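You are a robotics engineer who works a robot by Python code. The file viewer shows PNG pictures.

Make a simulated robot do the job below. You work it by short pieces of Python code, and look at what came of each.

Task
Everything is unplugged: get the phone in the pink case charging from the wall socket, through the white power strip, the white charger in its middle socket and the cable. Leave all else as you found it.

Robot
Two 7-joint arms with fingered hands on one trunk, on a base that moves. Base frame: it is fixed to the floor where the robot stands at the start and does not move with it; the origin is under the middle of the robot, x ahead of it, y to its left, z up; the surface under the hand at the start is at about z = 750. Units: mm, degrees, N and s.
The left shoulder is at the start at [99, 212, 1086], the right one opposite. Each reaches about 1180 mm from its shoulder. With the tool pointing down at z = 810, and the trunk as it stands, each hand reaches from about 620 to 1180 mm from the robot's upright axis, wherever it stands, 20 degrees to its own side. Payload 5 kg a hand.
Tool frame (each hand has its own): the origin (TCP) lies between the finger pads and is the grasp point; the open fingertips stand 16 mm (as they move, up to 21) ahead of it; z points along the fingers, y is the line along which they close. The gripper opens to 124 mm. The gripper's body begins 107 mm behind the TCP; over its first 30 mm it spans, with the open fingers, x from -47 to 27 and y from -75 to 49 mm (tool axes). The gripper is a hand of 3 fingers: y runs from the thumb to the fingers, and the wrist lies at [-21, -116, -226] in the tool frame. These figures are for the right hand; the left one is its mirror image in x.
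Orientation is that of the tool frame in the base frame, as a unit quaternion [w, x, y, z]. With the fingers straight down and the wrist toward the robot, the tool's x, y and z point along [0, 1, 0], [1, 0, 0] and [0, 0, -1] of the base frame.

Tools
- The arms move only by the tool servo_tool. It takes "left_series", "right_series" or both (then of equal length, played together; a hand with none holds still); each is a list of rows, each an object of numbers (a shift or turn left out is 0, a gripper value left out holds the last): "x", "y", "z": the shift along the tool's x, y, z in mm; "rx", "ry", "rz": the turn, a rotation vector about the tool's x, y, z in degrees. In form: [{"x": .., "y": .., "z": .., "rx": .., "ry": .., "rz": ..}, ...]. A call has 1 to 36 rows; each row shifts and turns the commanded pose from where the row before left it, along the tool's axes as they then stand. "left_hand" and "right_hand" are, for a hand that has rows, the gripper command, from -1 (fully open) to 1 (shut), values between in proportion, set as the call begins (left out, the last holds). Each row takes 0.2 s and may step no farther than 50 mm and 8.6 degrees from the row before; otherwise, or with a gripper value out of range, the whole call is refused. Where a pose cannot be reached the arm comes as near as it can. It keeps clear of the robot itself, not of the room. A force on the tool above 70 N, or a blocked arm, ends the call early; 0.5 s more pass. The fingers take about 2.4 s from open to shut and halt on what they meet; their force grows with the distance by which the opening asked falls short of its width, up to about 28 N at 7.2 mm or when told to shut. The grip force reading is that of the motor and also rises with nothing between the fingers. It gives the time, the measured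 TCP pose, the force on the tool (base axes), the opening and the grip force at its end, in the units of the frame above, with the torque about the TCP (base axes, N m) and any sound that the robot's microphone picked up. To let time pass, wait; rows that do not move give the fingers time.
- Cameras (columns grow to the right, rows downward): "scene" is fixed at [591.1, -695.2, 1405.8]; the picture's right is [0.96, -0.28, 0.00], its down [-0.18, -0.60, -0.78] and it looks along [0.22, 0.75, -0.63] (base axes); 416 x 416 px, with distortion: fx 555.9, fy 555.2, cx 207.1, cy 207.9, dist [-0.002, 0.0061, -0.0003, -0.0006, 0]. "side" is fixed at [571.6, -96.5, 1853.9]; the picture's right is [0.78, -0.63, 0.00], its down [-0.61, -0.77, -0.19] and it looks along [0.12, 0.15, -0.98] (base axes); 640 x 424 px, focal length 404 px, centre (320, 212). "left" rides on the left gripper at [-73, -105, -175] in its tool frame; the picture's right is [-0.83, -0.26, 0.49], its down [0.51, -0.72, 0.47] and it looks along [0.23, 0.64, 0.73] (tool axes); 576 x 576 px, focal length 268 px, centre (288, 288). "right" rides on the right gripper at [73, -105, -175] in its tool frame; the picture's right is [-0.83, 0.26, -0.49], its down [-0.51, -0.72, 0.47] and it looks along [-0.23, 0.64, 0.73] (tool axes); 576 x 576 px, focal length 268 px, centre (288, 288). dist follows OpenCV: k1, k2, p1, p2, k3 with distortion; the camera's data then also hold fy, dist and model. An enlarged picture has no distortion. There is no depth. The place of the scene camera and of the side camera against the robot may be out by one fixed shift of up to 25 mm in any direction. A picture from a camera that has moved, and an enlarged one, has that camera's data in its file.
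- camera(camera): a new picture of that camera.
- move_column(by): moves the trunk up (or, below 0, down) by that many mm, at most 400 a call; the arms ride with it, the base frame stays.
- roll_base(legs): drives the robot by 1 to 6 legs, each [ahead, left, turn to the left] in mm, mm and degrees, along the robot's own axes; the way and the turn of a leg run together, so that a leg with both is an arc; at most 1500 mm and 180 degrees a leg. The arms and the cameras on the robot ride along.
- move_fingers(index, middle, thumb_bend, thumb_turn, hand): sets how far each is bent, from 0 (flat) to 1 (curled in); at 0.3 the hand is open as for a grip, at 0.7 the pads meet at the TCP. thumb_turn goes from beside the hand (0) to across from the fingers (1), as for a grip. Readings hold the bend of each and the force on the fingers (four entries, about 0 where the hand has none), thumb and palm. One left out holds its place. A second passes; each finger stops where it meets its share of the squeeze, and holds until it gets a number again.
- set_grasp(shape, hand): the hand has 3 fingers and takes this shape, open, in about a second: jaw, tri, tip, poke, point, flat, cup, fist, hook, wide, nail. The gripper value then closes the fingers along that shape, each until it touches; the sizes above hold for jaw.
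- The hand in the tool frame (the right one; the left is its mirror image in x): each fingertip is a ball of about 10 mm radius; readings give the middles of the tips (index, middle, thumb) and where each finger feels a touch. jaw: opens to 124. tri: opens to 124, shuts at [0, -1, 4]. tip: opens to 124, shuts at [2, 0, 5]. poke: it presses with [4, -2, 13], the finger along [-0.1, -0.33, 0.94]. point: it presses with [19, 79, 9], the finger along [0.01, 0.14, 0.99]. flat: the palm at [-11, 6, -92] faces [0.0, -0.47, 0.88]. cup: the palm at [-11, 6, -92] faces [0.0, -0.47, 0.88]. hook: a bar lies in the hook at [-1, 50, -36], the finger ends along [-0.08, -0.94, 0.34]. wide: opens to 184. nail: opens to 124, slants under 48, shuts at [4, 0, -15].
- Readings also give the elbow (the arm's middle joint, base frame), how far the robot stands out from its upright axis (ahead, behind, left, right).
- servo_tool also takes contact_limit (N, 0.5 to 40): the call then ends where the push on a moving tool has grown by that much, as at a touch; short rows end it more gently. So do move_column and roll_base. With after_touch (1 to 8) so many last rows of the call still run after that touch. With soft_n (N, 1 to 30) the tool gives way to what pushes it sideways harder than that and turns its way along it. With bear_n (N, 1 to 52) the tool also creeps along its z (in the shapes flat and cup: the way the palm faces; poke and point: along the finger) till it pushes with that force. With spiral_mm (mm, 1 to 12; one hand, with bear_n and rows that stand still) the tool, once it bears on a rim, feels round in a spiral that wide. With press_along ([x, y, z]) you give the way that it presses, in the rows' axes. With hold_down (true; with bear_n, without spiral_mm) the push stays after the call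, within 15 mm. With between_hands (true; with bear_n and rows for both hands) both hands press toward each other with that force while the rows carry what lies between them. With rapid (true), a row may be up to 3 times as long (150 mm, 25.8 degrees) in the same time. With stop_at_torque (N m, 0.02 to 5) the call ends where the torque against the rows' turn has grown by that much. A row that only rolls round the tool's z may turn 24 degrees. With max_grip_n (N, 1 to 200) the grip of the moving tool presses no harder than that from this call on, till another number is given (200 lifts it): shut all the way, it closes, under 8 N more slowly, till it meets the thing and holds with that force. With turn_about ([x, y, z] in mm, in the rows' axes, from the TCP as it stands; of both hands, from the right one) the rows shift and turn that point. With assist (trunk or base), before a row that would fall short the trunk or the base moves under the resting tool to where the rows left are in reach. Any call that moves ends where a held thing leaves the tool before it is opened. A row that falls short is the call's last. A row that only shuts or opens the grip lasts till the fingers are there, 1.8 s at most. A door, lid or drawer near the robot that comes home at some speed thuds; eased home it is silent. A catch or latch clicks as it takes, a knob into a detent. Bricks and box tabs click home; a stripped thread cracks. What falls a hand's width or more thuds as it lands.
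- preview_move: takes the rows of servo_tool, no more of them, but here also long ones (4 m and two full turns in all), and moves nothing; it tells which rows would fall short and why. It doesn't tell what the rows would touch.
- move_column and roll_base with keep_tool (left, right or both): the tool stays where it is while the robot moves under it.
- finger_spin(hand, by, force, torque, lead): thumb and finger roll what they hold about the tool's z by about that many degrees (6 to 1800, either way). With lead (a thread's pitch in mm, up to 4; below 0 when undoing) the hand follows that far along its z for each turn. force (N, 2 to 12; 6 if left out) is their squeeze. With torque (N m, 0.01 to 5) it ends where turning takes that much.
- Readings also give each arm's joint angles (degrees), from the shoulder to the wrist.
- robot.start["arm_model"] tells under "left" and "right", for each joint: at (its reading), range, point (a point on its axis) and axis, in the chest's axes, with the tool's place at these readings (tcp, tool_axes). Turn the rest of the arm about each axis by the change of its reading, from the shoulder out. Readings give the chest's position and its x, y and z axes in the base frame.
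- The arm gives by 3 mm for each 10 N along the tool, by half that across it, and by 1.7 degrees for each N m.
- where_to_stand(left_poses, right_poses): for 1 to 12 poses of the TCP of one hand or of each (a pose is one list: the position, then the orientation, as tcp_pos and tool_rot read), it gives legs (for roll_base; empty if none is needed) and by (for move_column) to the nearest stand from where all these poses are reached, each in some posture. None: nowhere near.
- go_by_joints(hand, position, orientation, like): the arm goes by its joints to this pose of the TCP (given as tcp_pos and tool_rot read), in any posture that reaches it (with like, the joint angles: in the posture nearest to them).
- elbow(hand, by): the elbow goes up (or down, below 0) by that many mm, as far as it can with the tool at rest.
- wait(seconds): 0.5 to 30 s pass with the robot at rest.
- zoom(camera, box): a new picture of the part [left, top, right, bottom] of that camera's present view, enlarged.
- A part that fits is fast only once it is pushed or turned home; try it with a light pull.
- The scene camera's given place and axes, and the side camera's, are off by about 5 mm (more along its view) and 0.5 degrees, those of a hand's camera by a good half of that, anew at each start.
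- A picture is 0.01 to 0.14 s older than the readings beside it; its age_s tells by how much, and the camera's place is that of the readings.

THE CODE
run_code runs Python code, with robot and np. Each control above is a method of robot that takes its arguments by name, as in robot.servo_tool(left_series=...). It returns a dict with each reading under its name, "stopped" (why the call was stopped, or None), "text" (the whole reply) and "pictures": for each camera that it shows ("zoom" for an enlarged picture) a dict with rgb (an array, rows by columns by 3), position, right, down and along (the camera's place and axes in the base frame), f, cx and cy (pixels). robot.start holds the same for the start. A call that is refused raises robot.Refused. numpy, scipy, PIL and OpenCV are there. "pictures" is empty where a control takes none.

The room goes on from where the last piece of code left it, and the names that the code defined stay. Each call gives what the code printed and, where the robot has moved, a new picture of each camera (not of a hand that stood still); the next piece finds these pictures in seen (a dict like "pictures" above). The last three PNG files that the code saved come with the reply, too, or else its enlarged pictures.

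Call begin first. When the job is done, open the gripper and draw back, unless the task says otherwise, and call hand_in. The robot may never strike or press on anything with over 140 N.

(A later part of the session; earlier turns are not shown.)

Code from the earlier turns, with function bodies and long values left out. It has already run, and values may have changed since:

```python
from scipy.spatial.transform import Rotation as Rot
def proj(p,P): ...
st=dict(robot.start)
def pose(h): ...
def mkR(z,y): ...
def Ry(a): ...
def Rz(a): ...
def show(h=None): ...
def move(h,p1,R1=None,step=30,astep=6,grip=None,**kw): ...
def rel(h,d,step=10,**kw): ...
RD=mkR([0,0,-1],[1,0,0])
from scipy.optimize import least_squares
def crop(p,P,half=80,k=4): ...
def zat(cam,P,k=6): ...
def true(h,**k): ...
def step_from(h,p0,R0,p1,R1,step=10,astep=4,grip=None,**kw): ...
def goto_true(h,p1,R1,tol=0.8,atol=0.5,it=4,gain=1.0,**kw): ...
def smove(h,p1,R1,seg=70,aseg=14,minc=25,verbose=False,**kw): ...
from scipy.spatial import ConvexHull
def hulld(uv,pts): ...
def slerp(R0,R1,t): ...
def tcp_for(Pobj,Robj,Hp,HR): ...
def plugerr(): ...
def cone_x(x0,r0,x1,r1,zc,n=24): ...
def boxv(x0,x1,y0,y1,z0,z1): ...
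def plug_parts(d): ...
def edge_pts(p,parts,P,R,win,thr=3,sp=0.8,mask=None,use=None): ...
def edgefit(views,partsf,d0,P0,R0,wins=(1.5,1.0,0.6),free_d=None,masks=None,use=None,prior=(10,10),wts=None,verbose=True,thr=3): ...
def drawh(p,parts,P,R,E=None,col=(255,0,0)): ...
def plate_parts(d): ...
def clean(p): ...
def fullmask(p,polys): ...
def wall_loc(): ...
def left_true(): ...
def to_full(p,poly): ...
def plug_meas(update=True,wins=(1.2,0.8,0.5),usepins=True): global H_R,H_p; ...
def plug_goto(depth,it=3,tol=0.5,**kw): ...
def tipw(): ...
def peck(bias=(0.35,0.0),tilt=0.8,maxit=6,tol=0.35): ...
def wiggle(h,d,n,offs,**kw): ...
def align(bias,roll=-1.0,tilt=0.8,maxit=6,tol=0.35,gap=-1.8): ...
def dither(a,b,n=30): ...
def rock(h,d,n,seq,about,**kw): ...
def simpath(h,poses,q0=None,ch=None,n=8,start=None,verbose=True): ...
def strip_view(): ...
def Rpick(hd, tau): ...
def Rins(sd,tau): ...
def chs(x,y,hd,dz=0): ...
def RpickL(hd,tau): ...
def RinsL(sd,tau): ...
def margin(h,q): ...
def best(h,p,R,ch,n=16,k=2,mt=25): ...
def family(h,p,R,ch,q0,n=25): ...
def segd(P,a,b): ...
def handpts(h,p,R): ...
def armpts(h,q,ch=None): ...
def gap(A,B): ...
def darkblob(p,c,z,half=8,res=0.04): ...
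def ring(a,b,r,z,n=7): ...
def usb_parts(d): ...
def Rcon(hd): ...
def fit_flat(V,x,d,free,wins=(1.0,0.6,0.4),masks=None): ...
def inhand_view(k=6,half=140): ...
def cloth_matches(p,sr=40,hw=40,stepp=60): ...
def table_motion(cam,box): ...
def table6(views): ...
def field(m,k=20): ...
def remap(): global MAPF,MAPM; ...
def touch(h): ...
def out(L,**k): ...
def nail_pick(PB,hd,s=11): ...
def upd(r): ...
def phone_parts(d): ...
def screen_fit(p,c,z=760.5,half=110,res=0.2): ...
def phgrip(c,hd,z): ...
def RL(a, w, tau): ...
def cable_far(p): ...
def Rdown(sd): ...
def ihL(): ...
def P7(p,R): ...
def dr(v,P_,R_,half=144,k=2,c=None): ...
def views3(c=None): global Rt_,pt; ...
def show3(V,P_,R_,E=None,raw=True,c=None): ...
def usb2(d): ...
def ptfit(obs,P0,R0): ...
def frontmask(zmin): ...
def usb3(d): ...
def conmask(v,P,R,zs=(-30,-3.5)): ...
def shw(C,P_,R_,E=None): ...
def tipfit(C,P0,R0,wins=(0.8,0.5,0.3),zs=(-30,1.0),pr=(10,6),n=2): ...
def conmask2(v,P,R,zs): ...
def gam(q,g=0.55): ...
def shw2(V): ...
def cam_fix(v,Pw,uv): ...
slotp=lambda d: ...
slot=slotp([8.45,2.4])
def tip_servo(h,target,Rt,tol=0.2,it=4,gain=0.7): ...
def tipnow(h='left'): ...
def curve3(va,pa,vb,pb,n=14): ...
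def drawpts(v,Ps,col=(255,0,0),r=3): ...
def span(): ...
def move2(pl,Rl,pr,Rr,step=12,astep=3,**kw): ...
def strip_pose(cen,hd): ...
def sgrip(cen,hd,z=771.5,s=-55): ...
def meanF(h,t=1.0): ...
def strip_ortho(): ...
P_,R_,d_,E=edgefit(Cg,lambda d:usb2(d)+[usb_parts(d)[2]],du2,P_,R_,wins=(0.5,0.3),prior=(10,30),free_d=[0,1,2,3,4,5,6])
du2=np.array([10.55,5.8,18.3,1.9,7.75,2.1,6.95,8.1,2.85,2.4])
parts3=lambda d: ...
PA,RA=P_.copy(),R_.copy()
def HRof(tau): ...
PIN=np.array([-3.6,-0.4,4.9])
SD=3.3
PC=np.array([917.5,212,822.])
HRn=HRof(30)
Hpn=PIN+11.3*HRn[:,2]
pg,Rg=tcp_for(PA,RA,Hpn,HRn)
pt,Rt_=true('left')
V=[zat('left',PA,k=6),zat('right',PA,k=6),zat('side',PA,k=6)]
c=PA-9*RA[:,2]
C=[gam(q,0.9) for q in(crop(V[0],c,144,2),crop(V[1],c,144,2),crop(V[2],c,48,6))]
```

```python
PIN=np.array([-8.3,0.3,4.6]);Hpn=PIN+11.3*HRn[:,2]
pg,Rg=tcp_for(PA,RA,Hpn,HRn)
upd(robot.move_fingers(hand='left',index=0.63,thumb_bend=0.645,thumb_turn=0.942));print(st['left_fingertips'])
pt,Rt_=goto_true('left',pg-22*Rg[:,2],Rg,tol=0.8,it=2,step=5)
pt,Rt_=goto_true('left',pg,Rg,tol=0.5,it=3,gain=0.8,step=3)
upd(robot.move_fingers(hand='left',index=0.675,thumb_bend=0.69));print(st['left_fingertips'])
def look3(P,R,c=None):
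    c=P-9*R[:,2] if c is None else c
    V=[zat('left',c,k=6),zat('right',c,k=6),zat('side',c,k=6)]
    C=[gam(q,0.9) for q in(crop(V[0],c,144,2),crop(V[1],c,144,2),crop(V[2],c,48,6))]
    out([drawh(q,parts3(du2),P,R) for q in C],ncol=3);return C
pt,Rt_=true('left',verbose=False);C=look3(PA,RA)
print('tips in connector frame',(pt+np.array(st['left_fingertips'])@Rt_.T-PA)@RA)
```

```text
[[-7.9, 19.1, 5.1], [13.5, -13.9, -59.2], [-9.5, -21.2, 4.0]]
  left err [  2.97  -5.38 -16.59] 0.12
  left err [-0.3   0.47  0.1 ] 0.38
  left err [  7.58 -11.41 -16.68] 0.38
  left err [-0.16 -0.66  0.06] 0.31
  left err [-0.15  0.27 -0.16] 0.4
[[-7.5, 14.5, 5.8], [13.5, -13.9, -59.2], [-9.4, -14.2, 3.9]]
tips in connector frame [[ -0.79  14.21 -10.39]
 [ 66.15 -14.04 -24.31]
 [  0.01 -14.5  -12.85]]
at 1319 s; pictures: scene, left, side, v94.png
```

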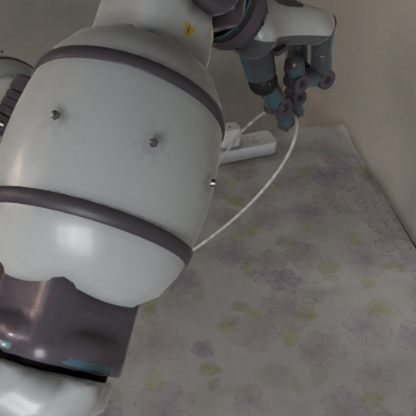

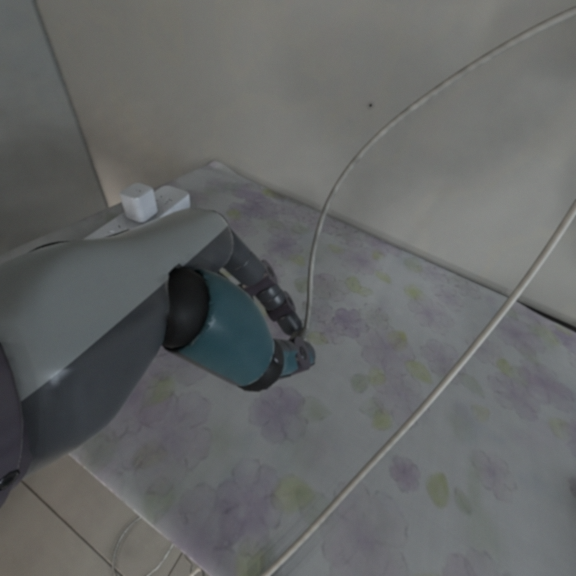

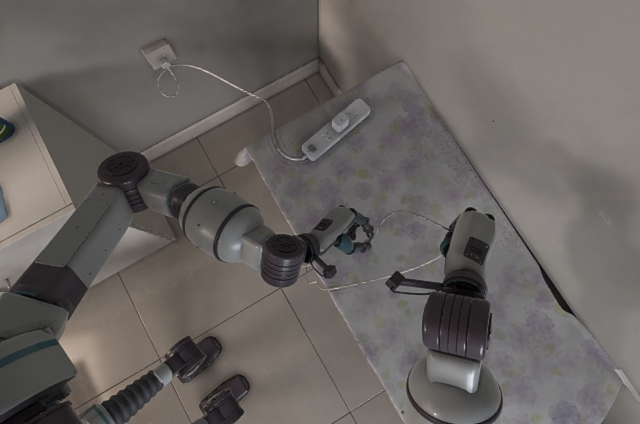

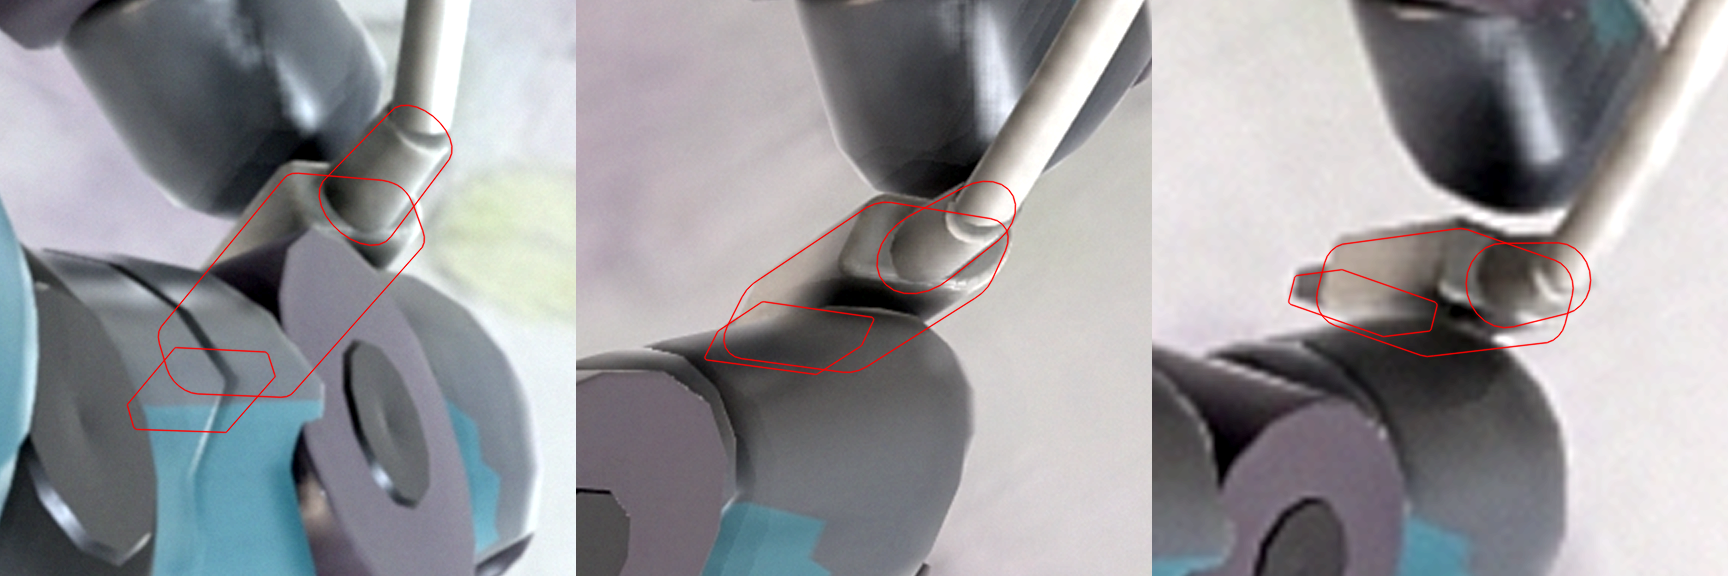

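```python
upd(robot.move_fingers(hand='left',thumb_turn=0.955));print(st['left_fingertips'])
r=upd(robot.move_fingers(hand='left',index=0.80,thumb_bend=0.81));print(st['left_bend'],st['left_fingertips'],touch('left'),st['left_finger forces'],st['left_gripper_force'],r['stopped'])
upd(robot.wait(seconds=1));print(st['left_bend'],st['left_fingertips'],touch('left'),st['left_finger forces'],st['left_gripper_force'])
pt,Rt_=true('left',verbose=False);C=look3(PA,RA)
print('tips in connector frame',(pt+np.array(st['left_fingertips'])@Rt_.T-PA)@RA)
```

```text
[[-7.5, 14.5, 5.8], [13.5, -13.9, -59.2], [-7.0, -13.5, 5.6]]
[0.68, 0.95, 0.72, 0.99] [[-9.5, 14.0, 3.0], [13.5, -13.9, -59.2], [-8.4, -8.0, 2.6]] ['left_touch: [[-9.1, 7.5, 4.0], -, [-9.1, 0.6, 4.2]]'] [5.4, 0.1, 0.1, 0.1, 5.5, 0.0] 5.4 None
[0.68, 0.95, 0.72, 0.99] [[-9.4, 13.8, 5.1], [13.5, -13.9, -59.2], [-8.4, -8.0, 2.6]] ['left_touch: [[-10.2, 6.7, 3.7], -, [-8.9, 0.4, 3.9]]'] [5.4, 0.0, 0.0, 0.0, 5.4, 0.0] 5.8
tips in connector frame [[ -1.16  13.49 -12.4 ]
 [ 66.12 -14.05 -24.32]
 [  1.58  -8.3  -12.67]]
at 1322 s; pictures: scene, left, side, v95.png
```

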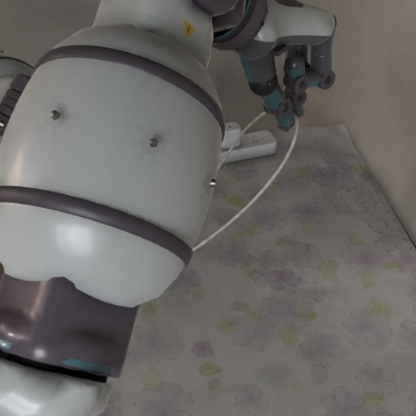

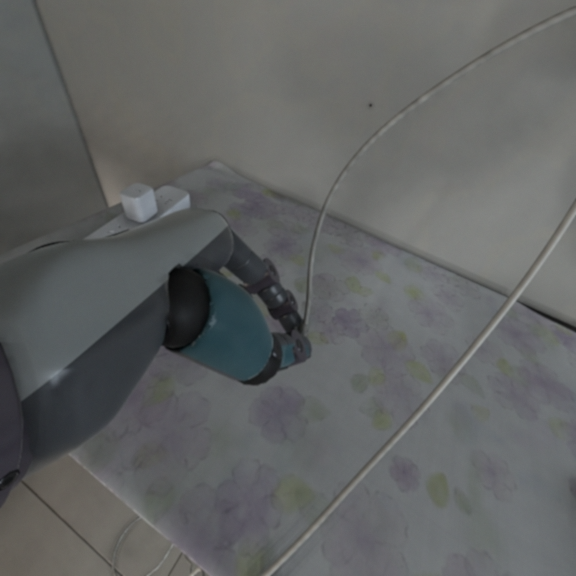

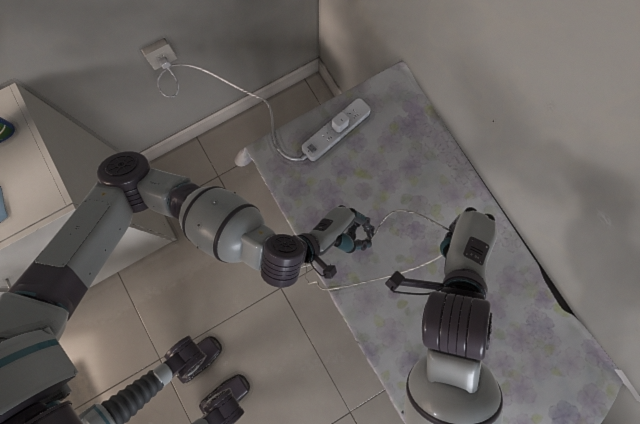

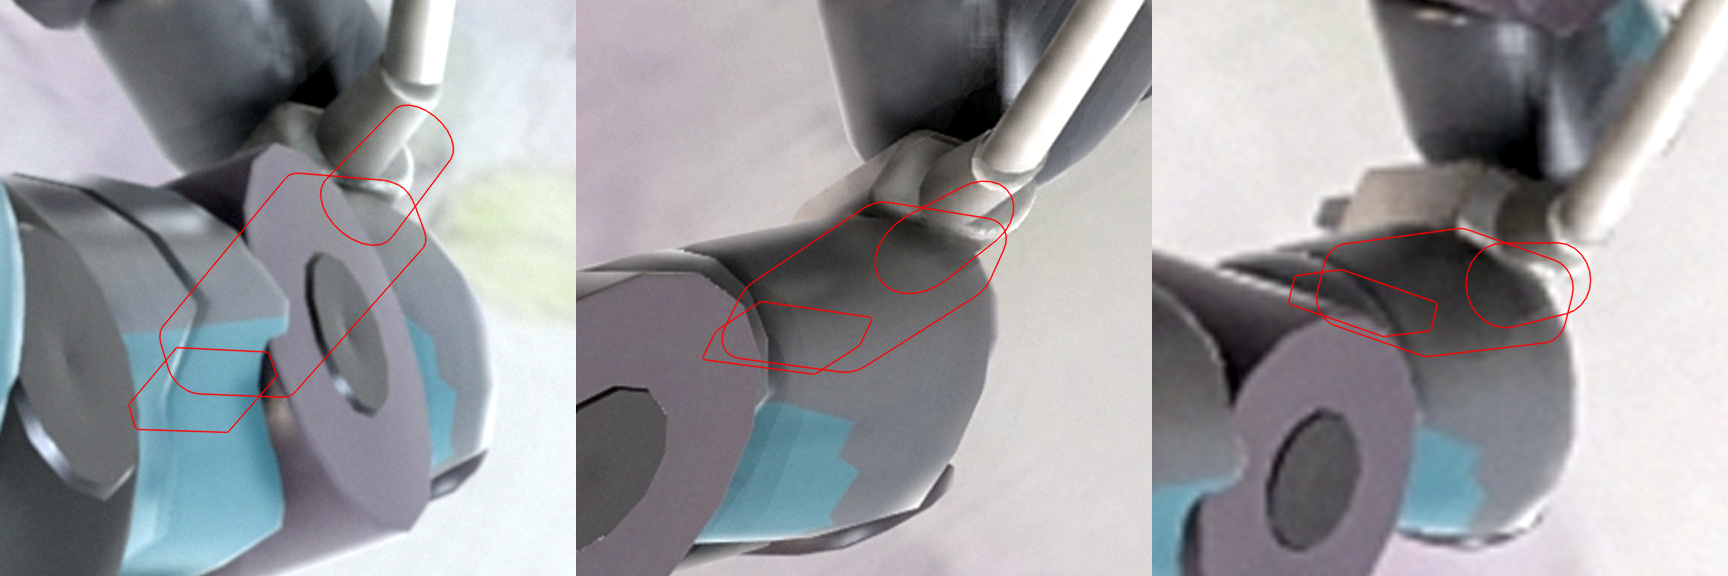

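```python
Hp,HR=np.array([-9.0,3.3,3.8])+12.3*HRn[:,2],HRn.copy()
def Rport(sd): return mkR([0,0,-1],Rz(sd)@[1,0,0])
pi,Ri=tcp_for(PC+[0,0,7+30],Rport(SD),Hp,HR)
Rv=Rz(15)@Ry(-25)@RD;pv=np.array([915,-10,815.])
pl,Rl=pose('left');pr,Rr=pose('right')
ml,mr=(pl+pi)/2+[0,0,25],(pr+pv)/2
a=simpath('left',[(ml,slerp(Rl,Ri,.5)),(pi,Ri)]);b=simpath('right',[(mr,slerp(Rr,Rv,.5)),(pv,Rv)])
if a is not None and b is not None:
    move2(ml,slerp(Rl,Ri,.5),mr,slerp(Rr,Rv,.5));print(touch('left'),st['left_finger forces'])
    move2(pi,Ri,pv,Rv);print(touch('left'),st['left_finger forces'])
V=views3();P_,R_=pt+Rt_@Hp,Rt_@HR
out([drawh(gam(v,0.8),parts3(du2),P_,R_) for v in V],ncol=3)
```

```text
[832.  71. 890.] [ 84.  55. -55. 106.  50. -42.  89.] {'cab': 130, 'items': 87, 'table': 192, 'wallL': 329} [321. 486. 979.]
[914. 220. 865.] [ 84.  50. -47.  69. 116. -43.  12.] {'cab': 142, 'items': 81, 'table': 169, 'wallL': 319} [345. 461. 963.]
[888. -95. 946.] [ 93.  27. -53.  99.  29. -69.  39.] {'cab': 774, 'items': 764, 'table': 146, 'wallL': 872} [ 472. -501.  952.]
[915. -10. 815.] [ 85.  17. -58.  88.  10. -58.  48.] {'cab': 686, 'items': 733, 'table': 93, 'wallL': 780} [ 459. -424.  882.]
err [-1.7  0.3  0.7] [-0.9  0.2  1.1] {'cab': 141, 'items': 89, 'table': 203, 'wallL': 329} {'cab': 774, 'items': 764, 'table': 145, 'wallL': 873}
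['left_touch: [[-9.9, 6.8, 3.7], -, [-9.1, 1.0, 4.6]]'] [5.5, 0.0, 0.0, 0.0, 5.5, 0.0]
err [2.7 0.3 1.6] [-0.5  0.5  0.6] {'cab': 139, 'items': 117, 'table': 168, 'wallL': 330} {'cab': 685, 'items': 732, 'table': 91, 'wallL': 780}
['left_touch: [[-10.7, 6.7, 4.4], -, [-9.2, 1.0, 4.0]]'] [5.5, 0.0, 0.0, 0.0, 5.7, 0.0]
at 1335 s; pictures: scene, right, left, side, v96.png
```

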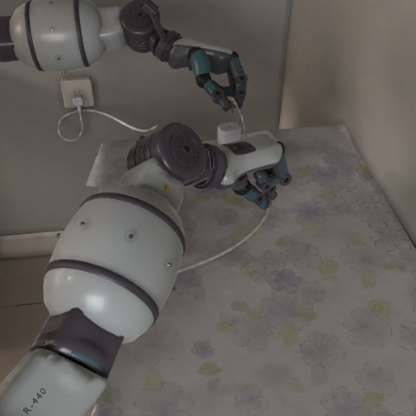

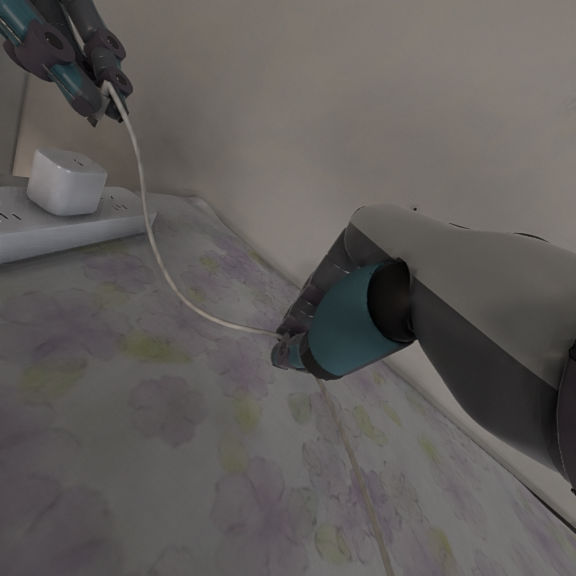

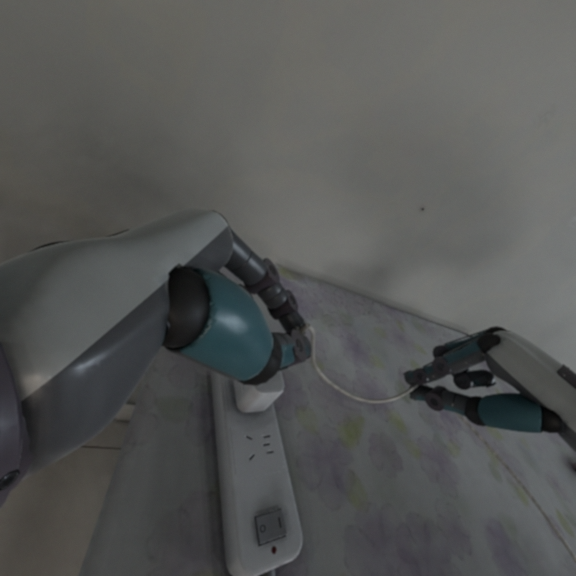

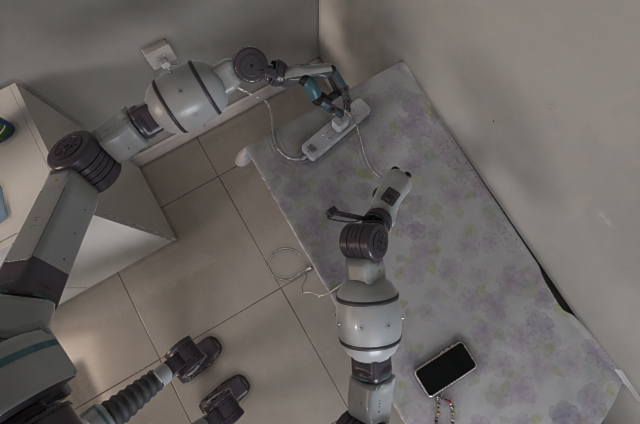

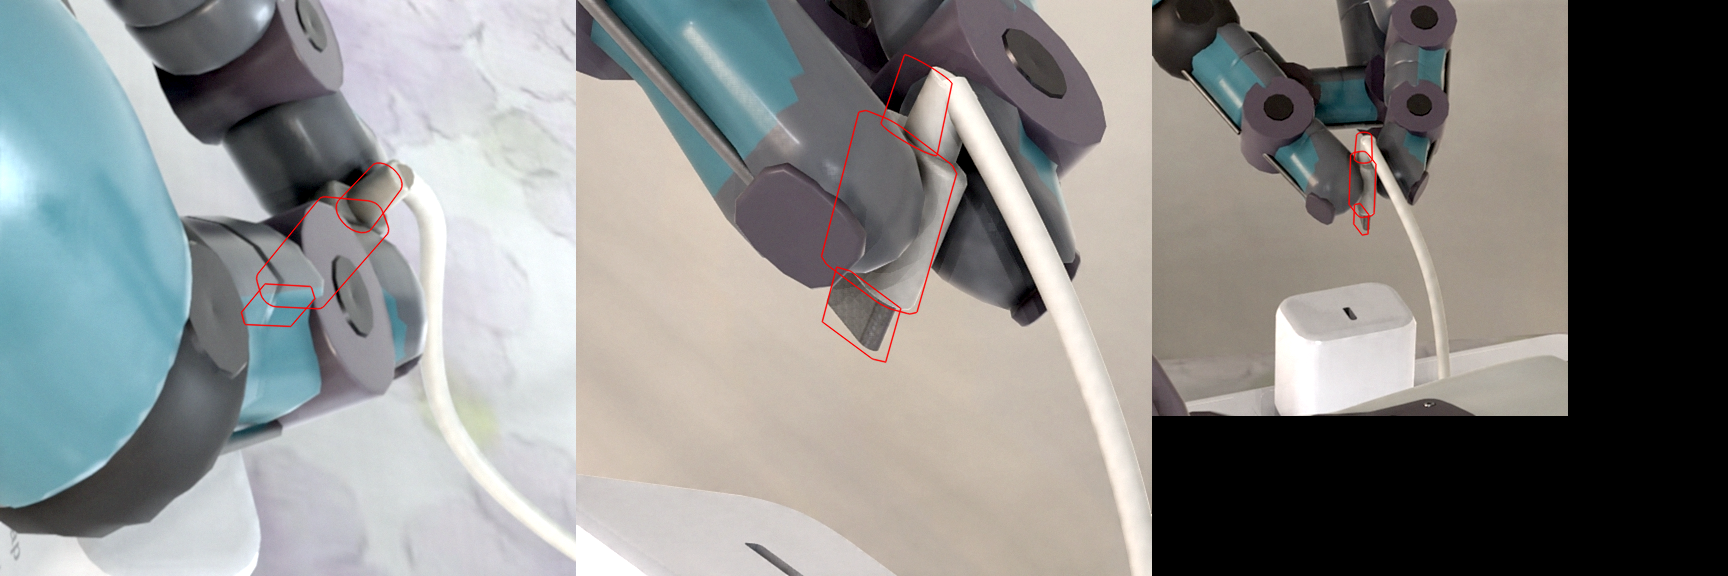

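```python
c=P_-8*R_[:,2]
C=[gam(crop(V[0],c,96,3),0.8),gam(crop(V[1],c,192,1.5 if False else 2),0.8),gam(crop(V[2],c,72,4),0.8)]
C[1]=gam(crop(V[1],c+[0,0,2],160,2),0.8)
out(C,ncol=3)
vsr=zat('right',PC,k=6);vss=zat('scene',PC,k=6)
CS=[gam(crop(vsr,PC,72,4),0.8),gam(crop(vss,PC,36,8),0.8)]
out([drawh(q,slot,PC,Rport(SD),col=(0,255,0)) for q in CS],ncol=2)
```

```text
at 1339 s; pictures: v97.png, v98.png
```

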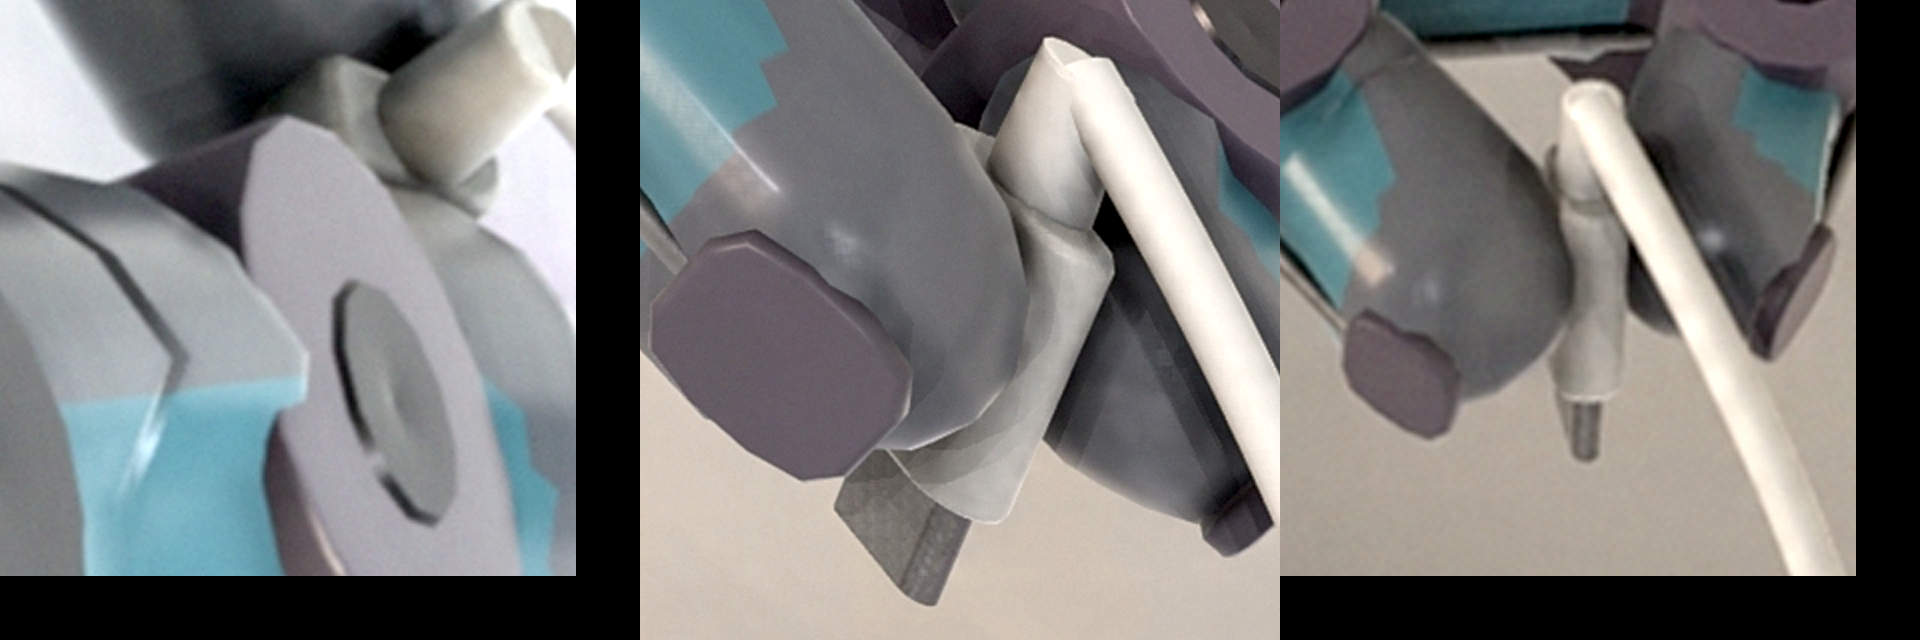

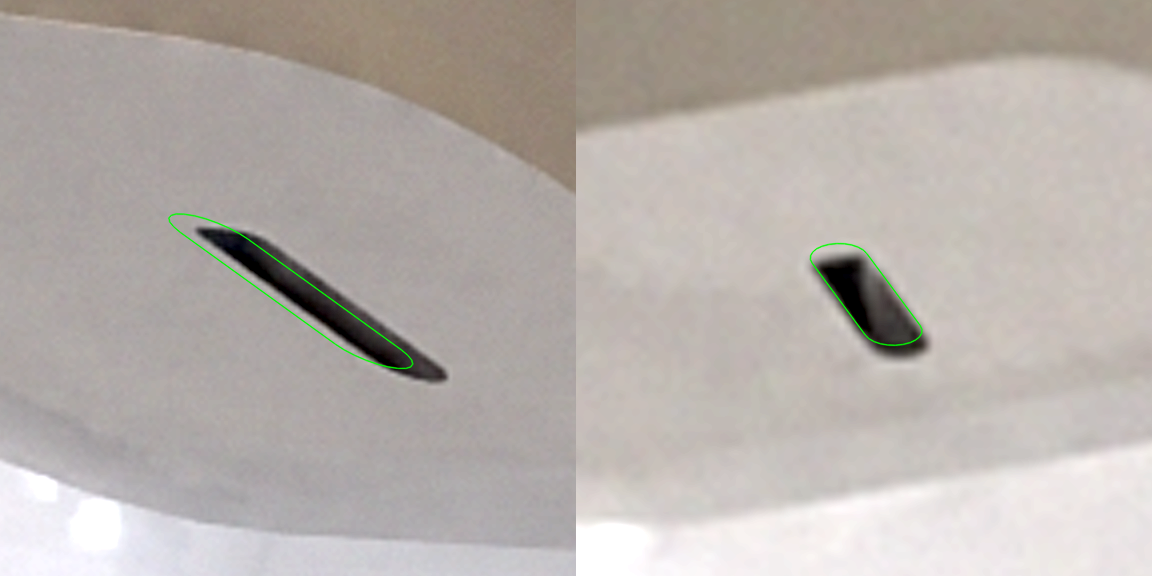

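```python
def flatfit(v,parts,P,R,wins=(0.6,0.4,0.25),mask=None):
    P=P.copy()
    for win in wins:
        E=edge_pts(v,parts,P,R,win,sp=0.4,mask=mask)
        f=lambda x:hulld(proj(v,parts[0]@R.T+P+[x[0],x[1],0]),E[:,1:])
        s=least_squares(f,np.zeros(2),loss='cauchy',f_scale=2);P=P+[s.x[0],s.x[1],0]
    return P,E
slot=slotp([8.45,2.45])
Pr,Er=flatfit(CS[0],slot,PC+[0.4,-1.0,0],Rport(SD),mask=[[(0,0),(262,0),(240,250),(215,262),(0,262)]])
Psc,Es=flatfit(CS[1],slot,PC+[-0.2,-1.0,0],Rport(SD),mask=[[(0,0),(576,0),(576,275),(0,275)]])
vsd=zat('side',PC,k=6)
print(Pr-PC,Psc-PC)
PC=Pr.copy()
SOFF=proj(vss,Psc)-proj(vss,PC);print(SOFF)
def sfix(v):
    q=dict(v);q['cx']=v['cx']+SOFF[0];q['cy']=v['cy']+SOFF[1];return q
V[2]=sfix(V[2]);C[2]=gam(crop(V[2],c,72,4),0.8)
def pts_on(q,P,R,ms): return [proj(q,P+R@np.array(m,float)) for m in ms]
a,b,l=3.87,1.05,6.95
# connector frame here: y=+x base, x=+y base
obs=[(C[1],(a,-b,l),(835-640,508)),(C[1],(-a,-b,l),(904-640,594)),(C[1],(-a,b,l),(936-640,603)),(C[1],(-a,b,0),(971-640,521)),(C[1],(0,0,-26.4),(1075-640,58)),
     (C[0],(0,0,-26.4),(545,42)),(C[2],(-a,0,l),(1586-1280-2,460)),(C[2],(0,0,-26.4),(1594-1280,100))]
P1,R1=ptfit(obs,P_,R_)
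ML_=[[(0,0),(330,0),(330,60),(300,110),(390,190),(480,215),(576,300),(576,576),(0,576)],[(530,0),(576,0),(576,200),(540,110)]]
MR_=[[(0,0),(320,0),(320,125),(385,290),(350,400),(255,445),(205,478),(0,640)],[(425,0),(640,0),(640,300),(480,220),(440,80)]]
MS_=[[(0,0),(270,0),(285,230),(275,350),(0,576)],[(320,0),(576,0),(576,300),(350,215),(325,130)]]
P1,R1,_,E=edgefit(C,parts3,du2,P1,R1,wins=(0.8,0.5,0.3),masks=[ML_,MR_,MS_],prior=(10,20))
print(P1-PC,Rot.from_matrix(R1@Rport(SD).T).as_rotvec(degrees=True))
out([drawh(q,parts3(du2),P1,R1,E[i]) for i,q in enumerate(C)],ncol=3)
```

```text
[ 0.69 -0.61  0.  ] [-0.03 -0.96  0.  ]
[-1.77  0.84]
res [ -0.5   2.6  -1.7   1.5   0.7   3.3   3.8 -10.7   1.1   7.   -1.    2.4  -1.7  -1.9  -2.8  -6.9]
edgefit n [16, 61, 41] med 0.073 dP [ 0.98  1.01 -0.23] dR [ 2.19 -0.59  1.24]
[ 4.52  2.06 38.43] [ 11.66  -1.67 -12.44]
at 1343 s; pictures: v99.png
```

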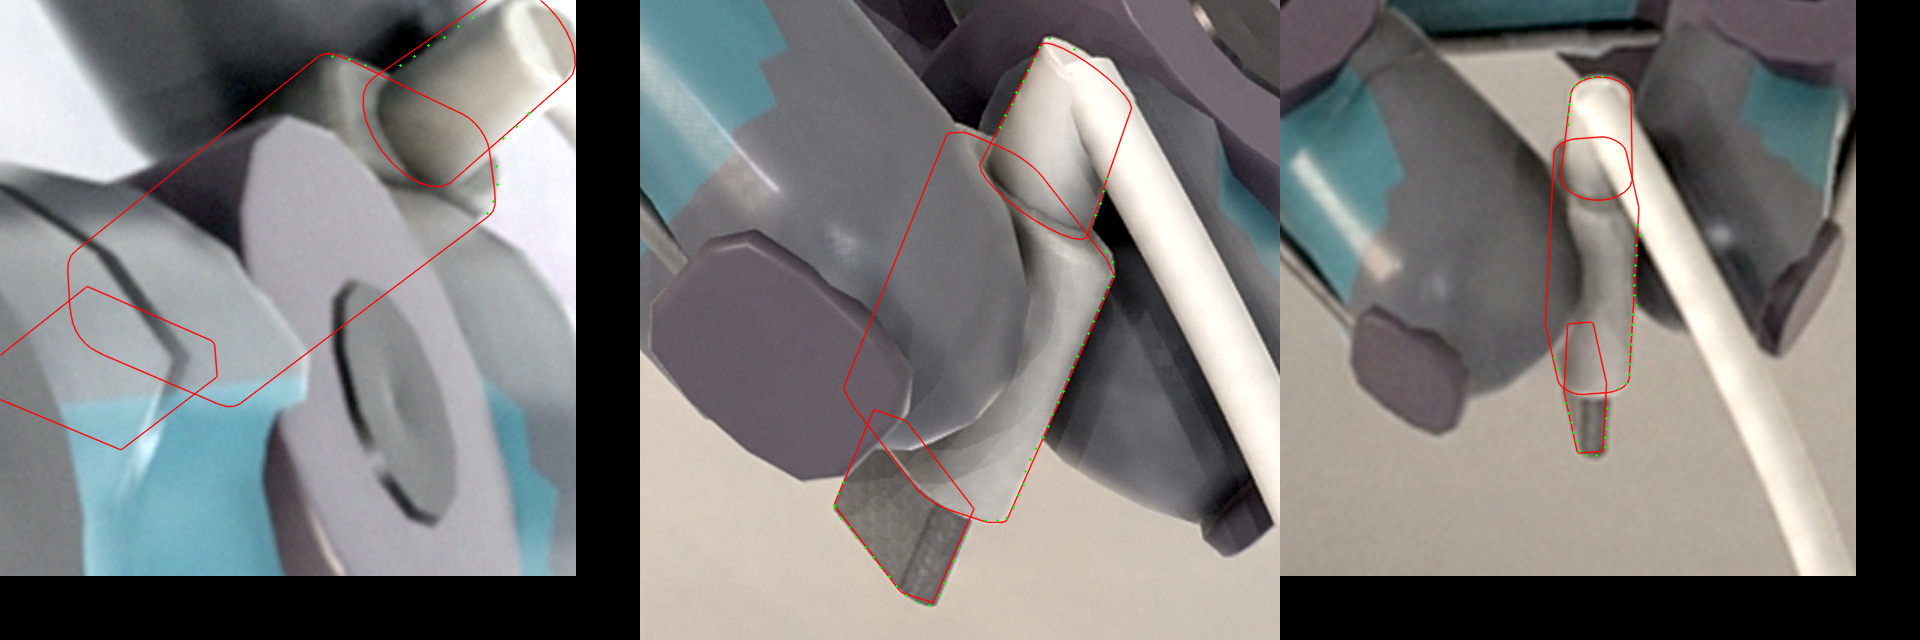

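```python
Hp,HR=Rt_.T@(P1-pt),Rt_.T@R1;print(Hp,HR)
ft=np.array(st['left_fingertips']);print('tips in conn frame',(ft-Hp)@HR)
pg,Rg=tcp_for(PC+[0,0,7+9],Rport(SD),Hp,HR);print(Rg[:,2])
simpath('left',[(pg,Rg)])
step_from('left',pt,Rt_,pg,Rg,step=2.5,astep=1.5)
def views2(c=None):
    global pt,Rt_
    pt,Rt_=true('left',verbose=False)
    c=pt+Rt_@Hp if c is None else c
    return [zat('left',c,k=6),zat('right',c,k=6),sfix(zat('scene',c,k=6))]
def crops(V,P,R):
    c=P-8*R[:,2];return [gam(crop(V[0],c,96,3),0.8),gam(crop(V[1],c+[0,0,-6],160,2),0.8),gam(crop(V[2],c+[0,0,-6],72,4),0.8)]
def draw(C,P,R,E=None):
    out([drawh(drawh(q,parts3(du2),P,R,E[i] if E is not None else None),slot,PC,Rport(SD),col=(0,255,0)) for i,q in enumerate(C)],ncol=3)
V=views2();P_,R_=pt+Rt_@Hp,Rt_@HR;C=crops(V,P_,R_);draw(C,P_,R_);print(P_+7*R_[:,2]-PC,touch('left'),st['left_finger forces'])
```

```text
[2.5  5.93 7.64] [[ 0.31 -0.12  0.94]
 [ 0.21  0.98  0.06]
 [-0.93  0.18  0.33]]
tips in conn frame [[  0.31   8.71 -11.58]
 [ 61.37 -32.48 -12.71]
 [ -1.56 -13.15 -12.78]]
[ 0.23 -0.92 -0.33]
[911. 216. 843.] [ 75.  51. -43.  76. 115. -29.  23.] {'cab': 93, 'items': 85, 'table': 125, 'wallL': 332} [308. 469. 929.]
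[-0.19  0.38  9.15] ['left_touch: [[-9.3, 6.6, 4.1], -, [-8.6, 0.9, 3.9]]'] [5.5, 0.0, 0.1, 0.0, 5.7, 0.1]
at 1349 s; pictures: scene, left, side, v100.png
```

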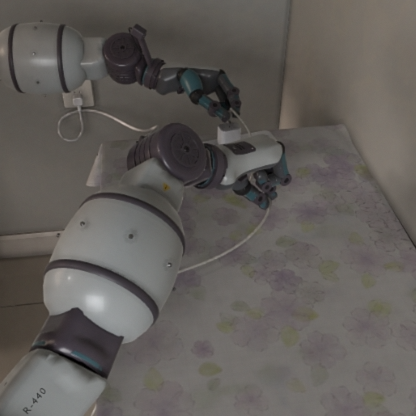

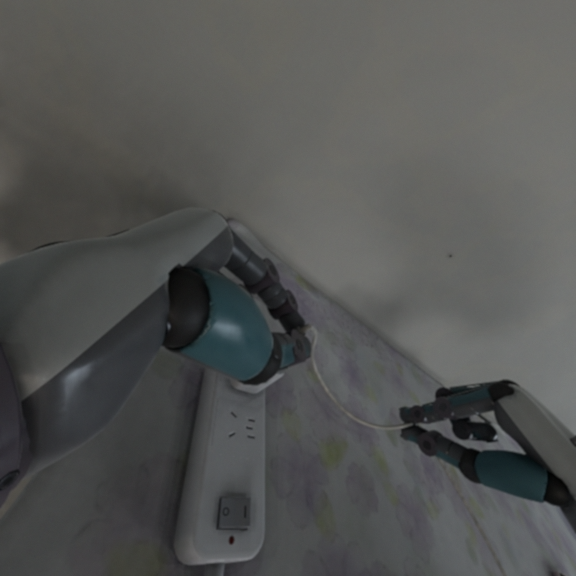

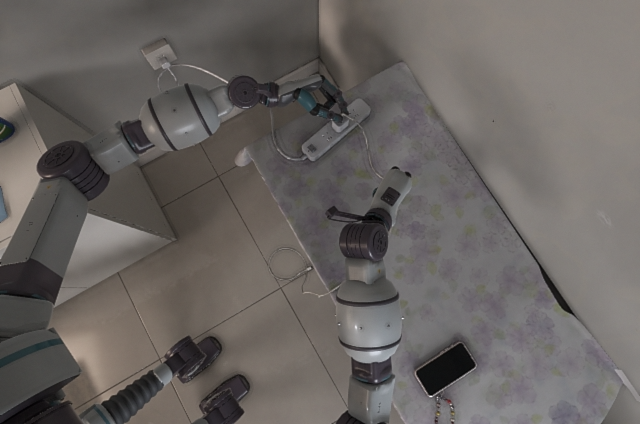

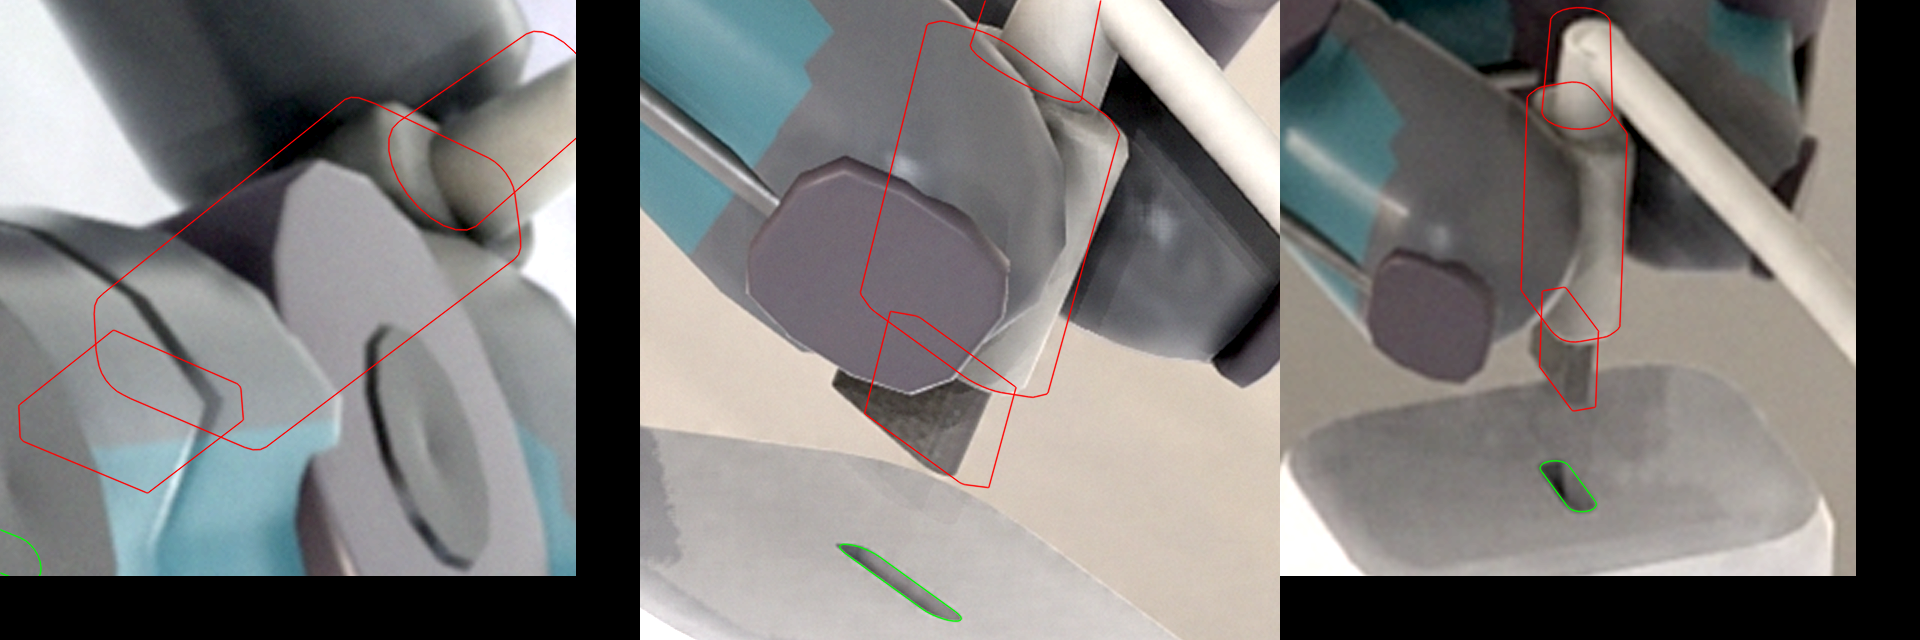

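```python
SPH=np.array([[np.cos(a_)*np.cos(b_),np.sin(a_)*np.cos(b_),np.sin(b_)] for a_ in np.linspace(0,6.28,17)[:-1] for b_ in(-1.1,-.55,0,.55,1.1)])
def fmask(v,h,p,R,which=2,r=12.8):
    t=np.array(st[h+'_fingertips'][which],float);s=-1 if which==2 else 1
    cs=[(t+[0,s*1.5,1],r),(t+[0,s*14,-22],15),(t+[0,s*30,-45],20)]
    P=np.vstack([p+(c+SPH*rr)@R.T for c,rr in cs]);uv=proj(v,P);return uv[ConvexHull(uv).vertices]
def usb4(d):
    b,m=usb2(d);W,Tn,L,r,mw,mt,ml=d[:7]
    return [b,np.vstack([ring(mw,mt,0.5,z) for z in(0,ml)])]
def autofit(C,P0,R0,p,R,h='left',angs=range(-24,25,3),verbose=True,extra=None):
    ft=np.array(st[h+'_fingertips'],float);pc=p+R@(ft[0]+ft[2])/2;ax=R0[:,1]
    M=[[fmask(v,h,p,R)]+(extra or []) for v in C];best_=[]
    for an in angs:
        Q=Rot.from_rotvec(np.radians(an)*ax).as_matrix();P,Rr=pc+Q@(P0-pc),Q@R0;sc=0
        for v,m in zip(C,M):
            E=edge_pts(v,usb4(du2),P,Rr,0.6,mask=m,use=[1],sp=0.5,thr=8);sc+=len(E)
            E=edge_pts(v,usb4(du2),P,Rr,0.6,mask=m,use=[0],sp=1.5,thr=8);sc+=len(E)
        best_.append((sc,an,P,Rr))
    best_.sort(key=lambda x:-x[0]);sc,an,P,Rr=best_[0]
    if verbose: print([(b[0],b[1]) for b in best_[:4]])
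    P,Rr,_,E=edgefit(C,usb4,du2,P,Rr,wins=(0.9,0.5,0.3),masks=M,prior=(10,12),verbose=verbose,thr=6)
    return P,Rr,E
def meas(show_=True,**k):
    global V,C,P1,R1,Hp,HR
    V=views2();P_,R_=pt+Rt_@Hp,Rt_@HR;C=crops(V,P_,R_)
    P1,R1,E=autofit(C[1:],P_,R_,pt,Rt_,**k)
    Hp,HR=Rt_.T@(P1-pt),Rt_.T@R1
    print('tip',P1+6.95*R1[:,2]-PC,'rot',Rot.from_matrix(R1@Rport(SD).T).as_rotvec(degrees=True),'ff',st['left_finger forces'][0],'F',st['left_ft_force'])
    if show_: draw(C,P1,R1,[np.zeros((0,3))]+E)
meas(show_=False)
upd(robot.servo_tool(left_series=[{}],max_grip_n=13))
r=upd(robot.move_fingers(hand='left',index=0.85,thumb_bend=0.86));print(st['left_bend'],st['left_fingertips'],touch('left'),st['left_finger forces'],st['left_gripper_force'],r['stopped'])
meas()
```

```text
[(86, 6), (78, 3), (70, 0), (68, 9)]
edgefit n [50, 44] med 0.047 dP [ 0.4   0.34 -0.67] dR [0.56 0.54 3.18]
tip [-0.12  2.94  8.87] rot [6.4  1.29 2.92] ff 5.5 F [0.3, -0.8, -0.8]
[0.67, 0.95, 0.74, 0.97] [[-9.3, 15.6, 4.8], [13.5, -13.9, -59.2], [-11.6, -3.1, 0.4]] ['left_touch: [[-10.5, 10.7, 4.5], -, [-10.5, 5.4, 2.6]]'] [7.7, 0.0, 0.1, 0.0, 7.8, 0.1] 7.6 None
[(20, 12), (19, 15), (19, 21), (19, 24)]
edgefit n [6, 17] med 0.053 dP [-0.2   0.26 -0.3 ] dR [-1.02  0.96 -0.01]
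tip [-0.81  7.16  9.42] rot [17.32  3.27  2.63] ff 7.7 F [0.1, -0.4, 0.1]
at 1351 s; pictures: scene, left, side, v101.png
```

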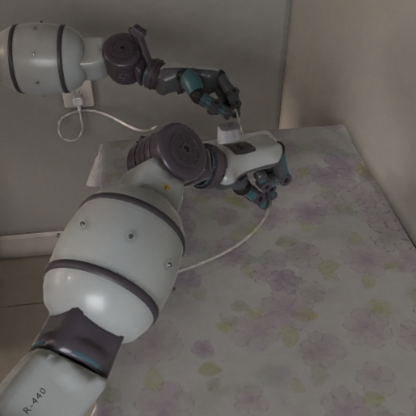

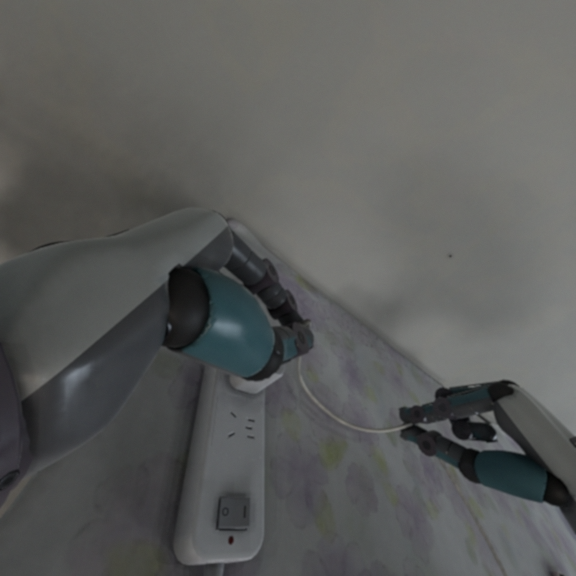

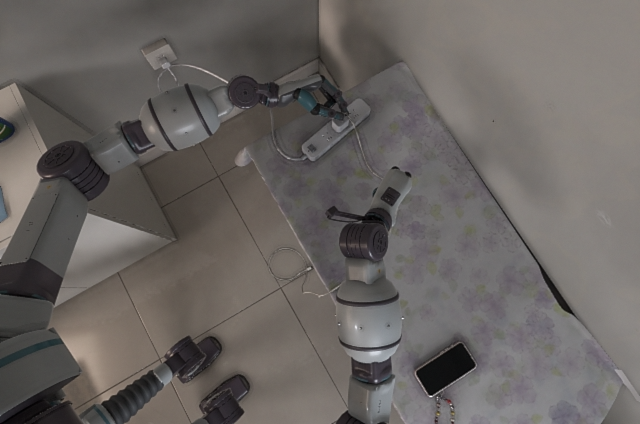

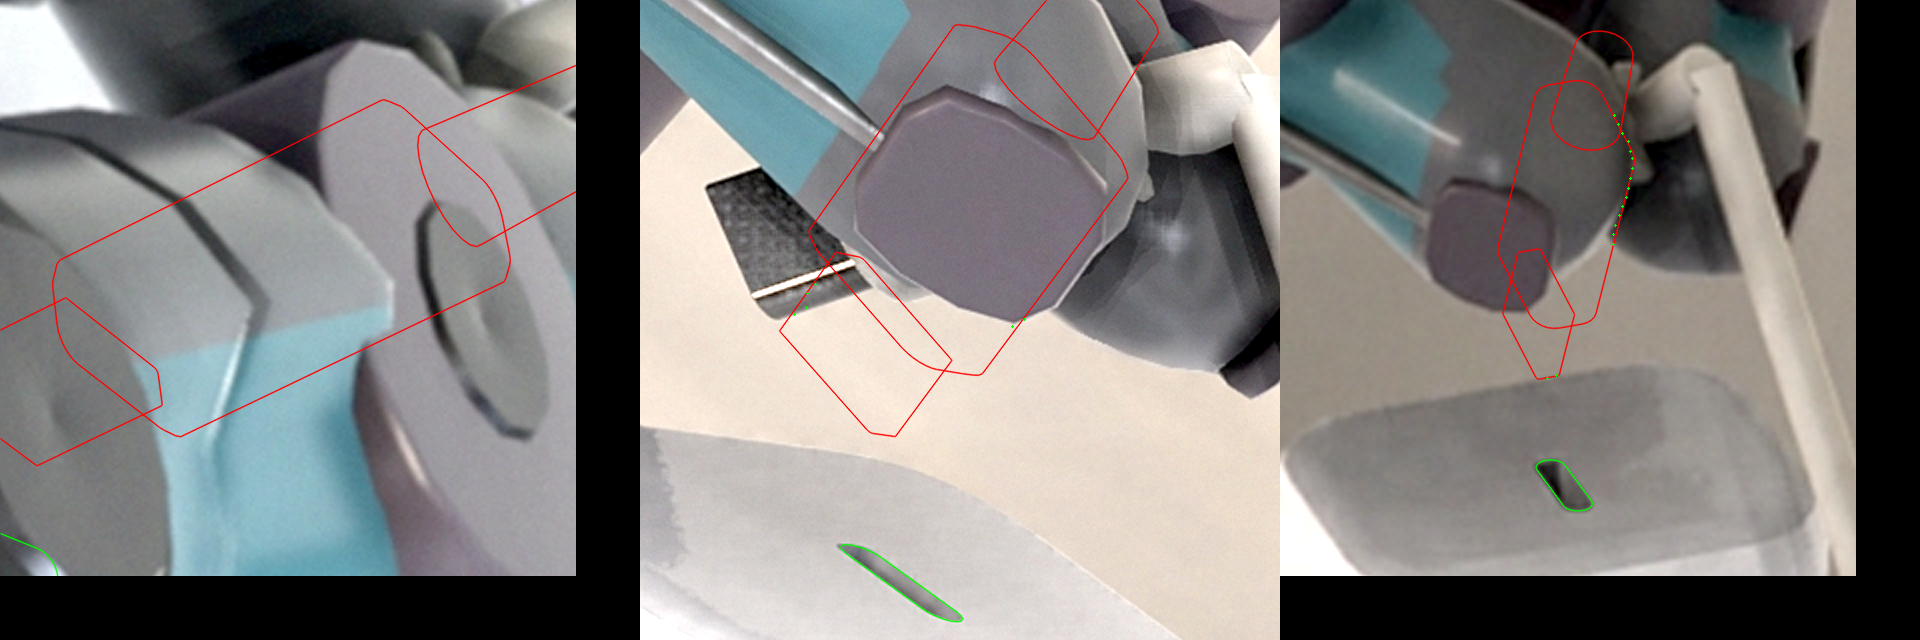

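```python
pl,Rl=pose('left');pr,Rr=pose('right')
move2(pl+[0,-10,50],Ri,pr+[0,-10,80],Rr)
Rr5=Rz(-5)@Ry(-15)@RD;pr5=np.array([830,-150,1060.])
pl5=np.array([820,10,900.])
a=simpath('left',[(pl5,Ri)]);b=simpath('right',[(pr5,Rr5)])
move2(pl5,Ri,pr5,Rr5)
upd(robot.move_fingers(hand='left',index=0.58,thumb_bend=0.58))
rel('left',-80*Ri[:,2]+[0,0,10],step=8)
upd(robot.wait(seconds=2));show()
```

```text
err [-2.3 -0.6 -0.5] [ 0.5 -2.1  0. ] {'cab': 145, 'items': 111, 'table': 184, 'wallL': 337} {'cab': 712, 'items': 741, 'table': 112, 'wallL': 792}
[820.  10. 900.] [ 86.  53. -59. 101.  78. -28.  61.] {'cab': 139, 'items': 96, 'table': 170, 'wallL': 334} [338. 474. 977.]
[ 830. -150. 1060.] [  99.   24.  -47.  107.   25. -101.   52.] {'cab': 720, 'items': 741, 'table': 119, 'wallL': 800} [ 499. -482.  993.]
err [-0.3 -1.1  1.8] [-0.3  1.3 -1. ] {'cab': 153, 'items': 105, 'table': 177, 'wallL': 337} {'cab': 805, 'items': 763, 'table': 180, 'wallL': 865}
left p [816.2  79.9 950.6] z [ 0.05 -0.86 -0.5 ] y [ 1.    0.06 -0.  ] F [0.3, -0.3, 0.2] M [0.01, 0.01, 0.0] w 47.0 g 0.0 
   j [87.8, 58.4, -55.9, 100.3, 91.6, -31.4, 51.1] el [309.5, 505.7, 1005.4] ff [0.1, 0.0, 0.0, 0.0, 0.0, 0.0]
right p [ 829.6 -148.9 1059.1] z [ 0.26 -0.03 -0.97] y [ 0.96 -0.08  0.26] F [0.0, 0.4, 0.3] M [-0.03, -0.02, -0.02] w 0.2 g 9.9 
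   j [99.3, 24.2, -46.9, 106.3, 24.4, -101.1, 52.2] el [498.0, -482.7, 994.1] ff [0.0, 0.1, 0.0, 0.0, 0.1, 0.0]
at 1363 s; pictures: scene, right, left, side
```

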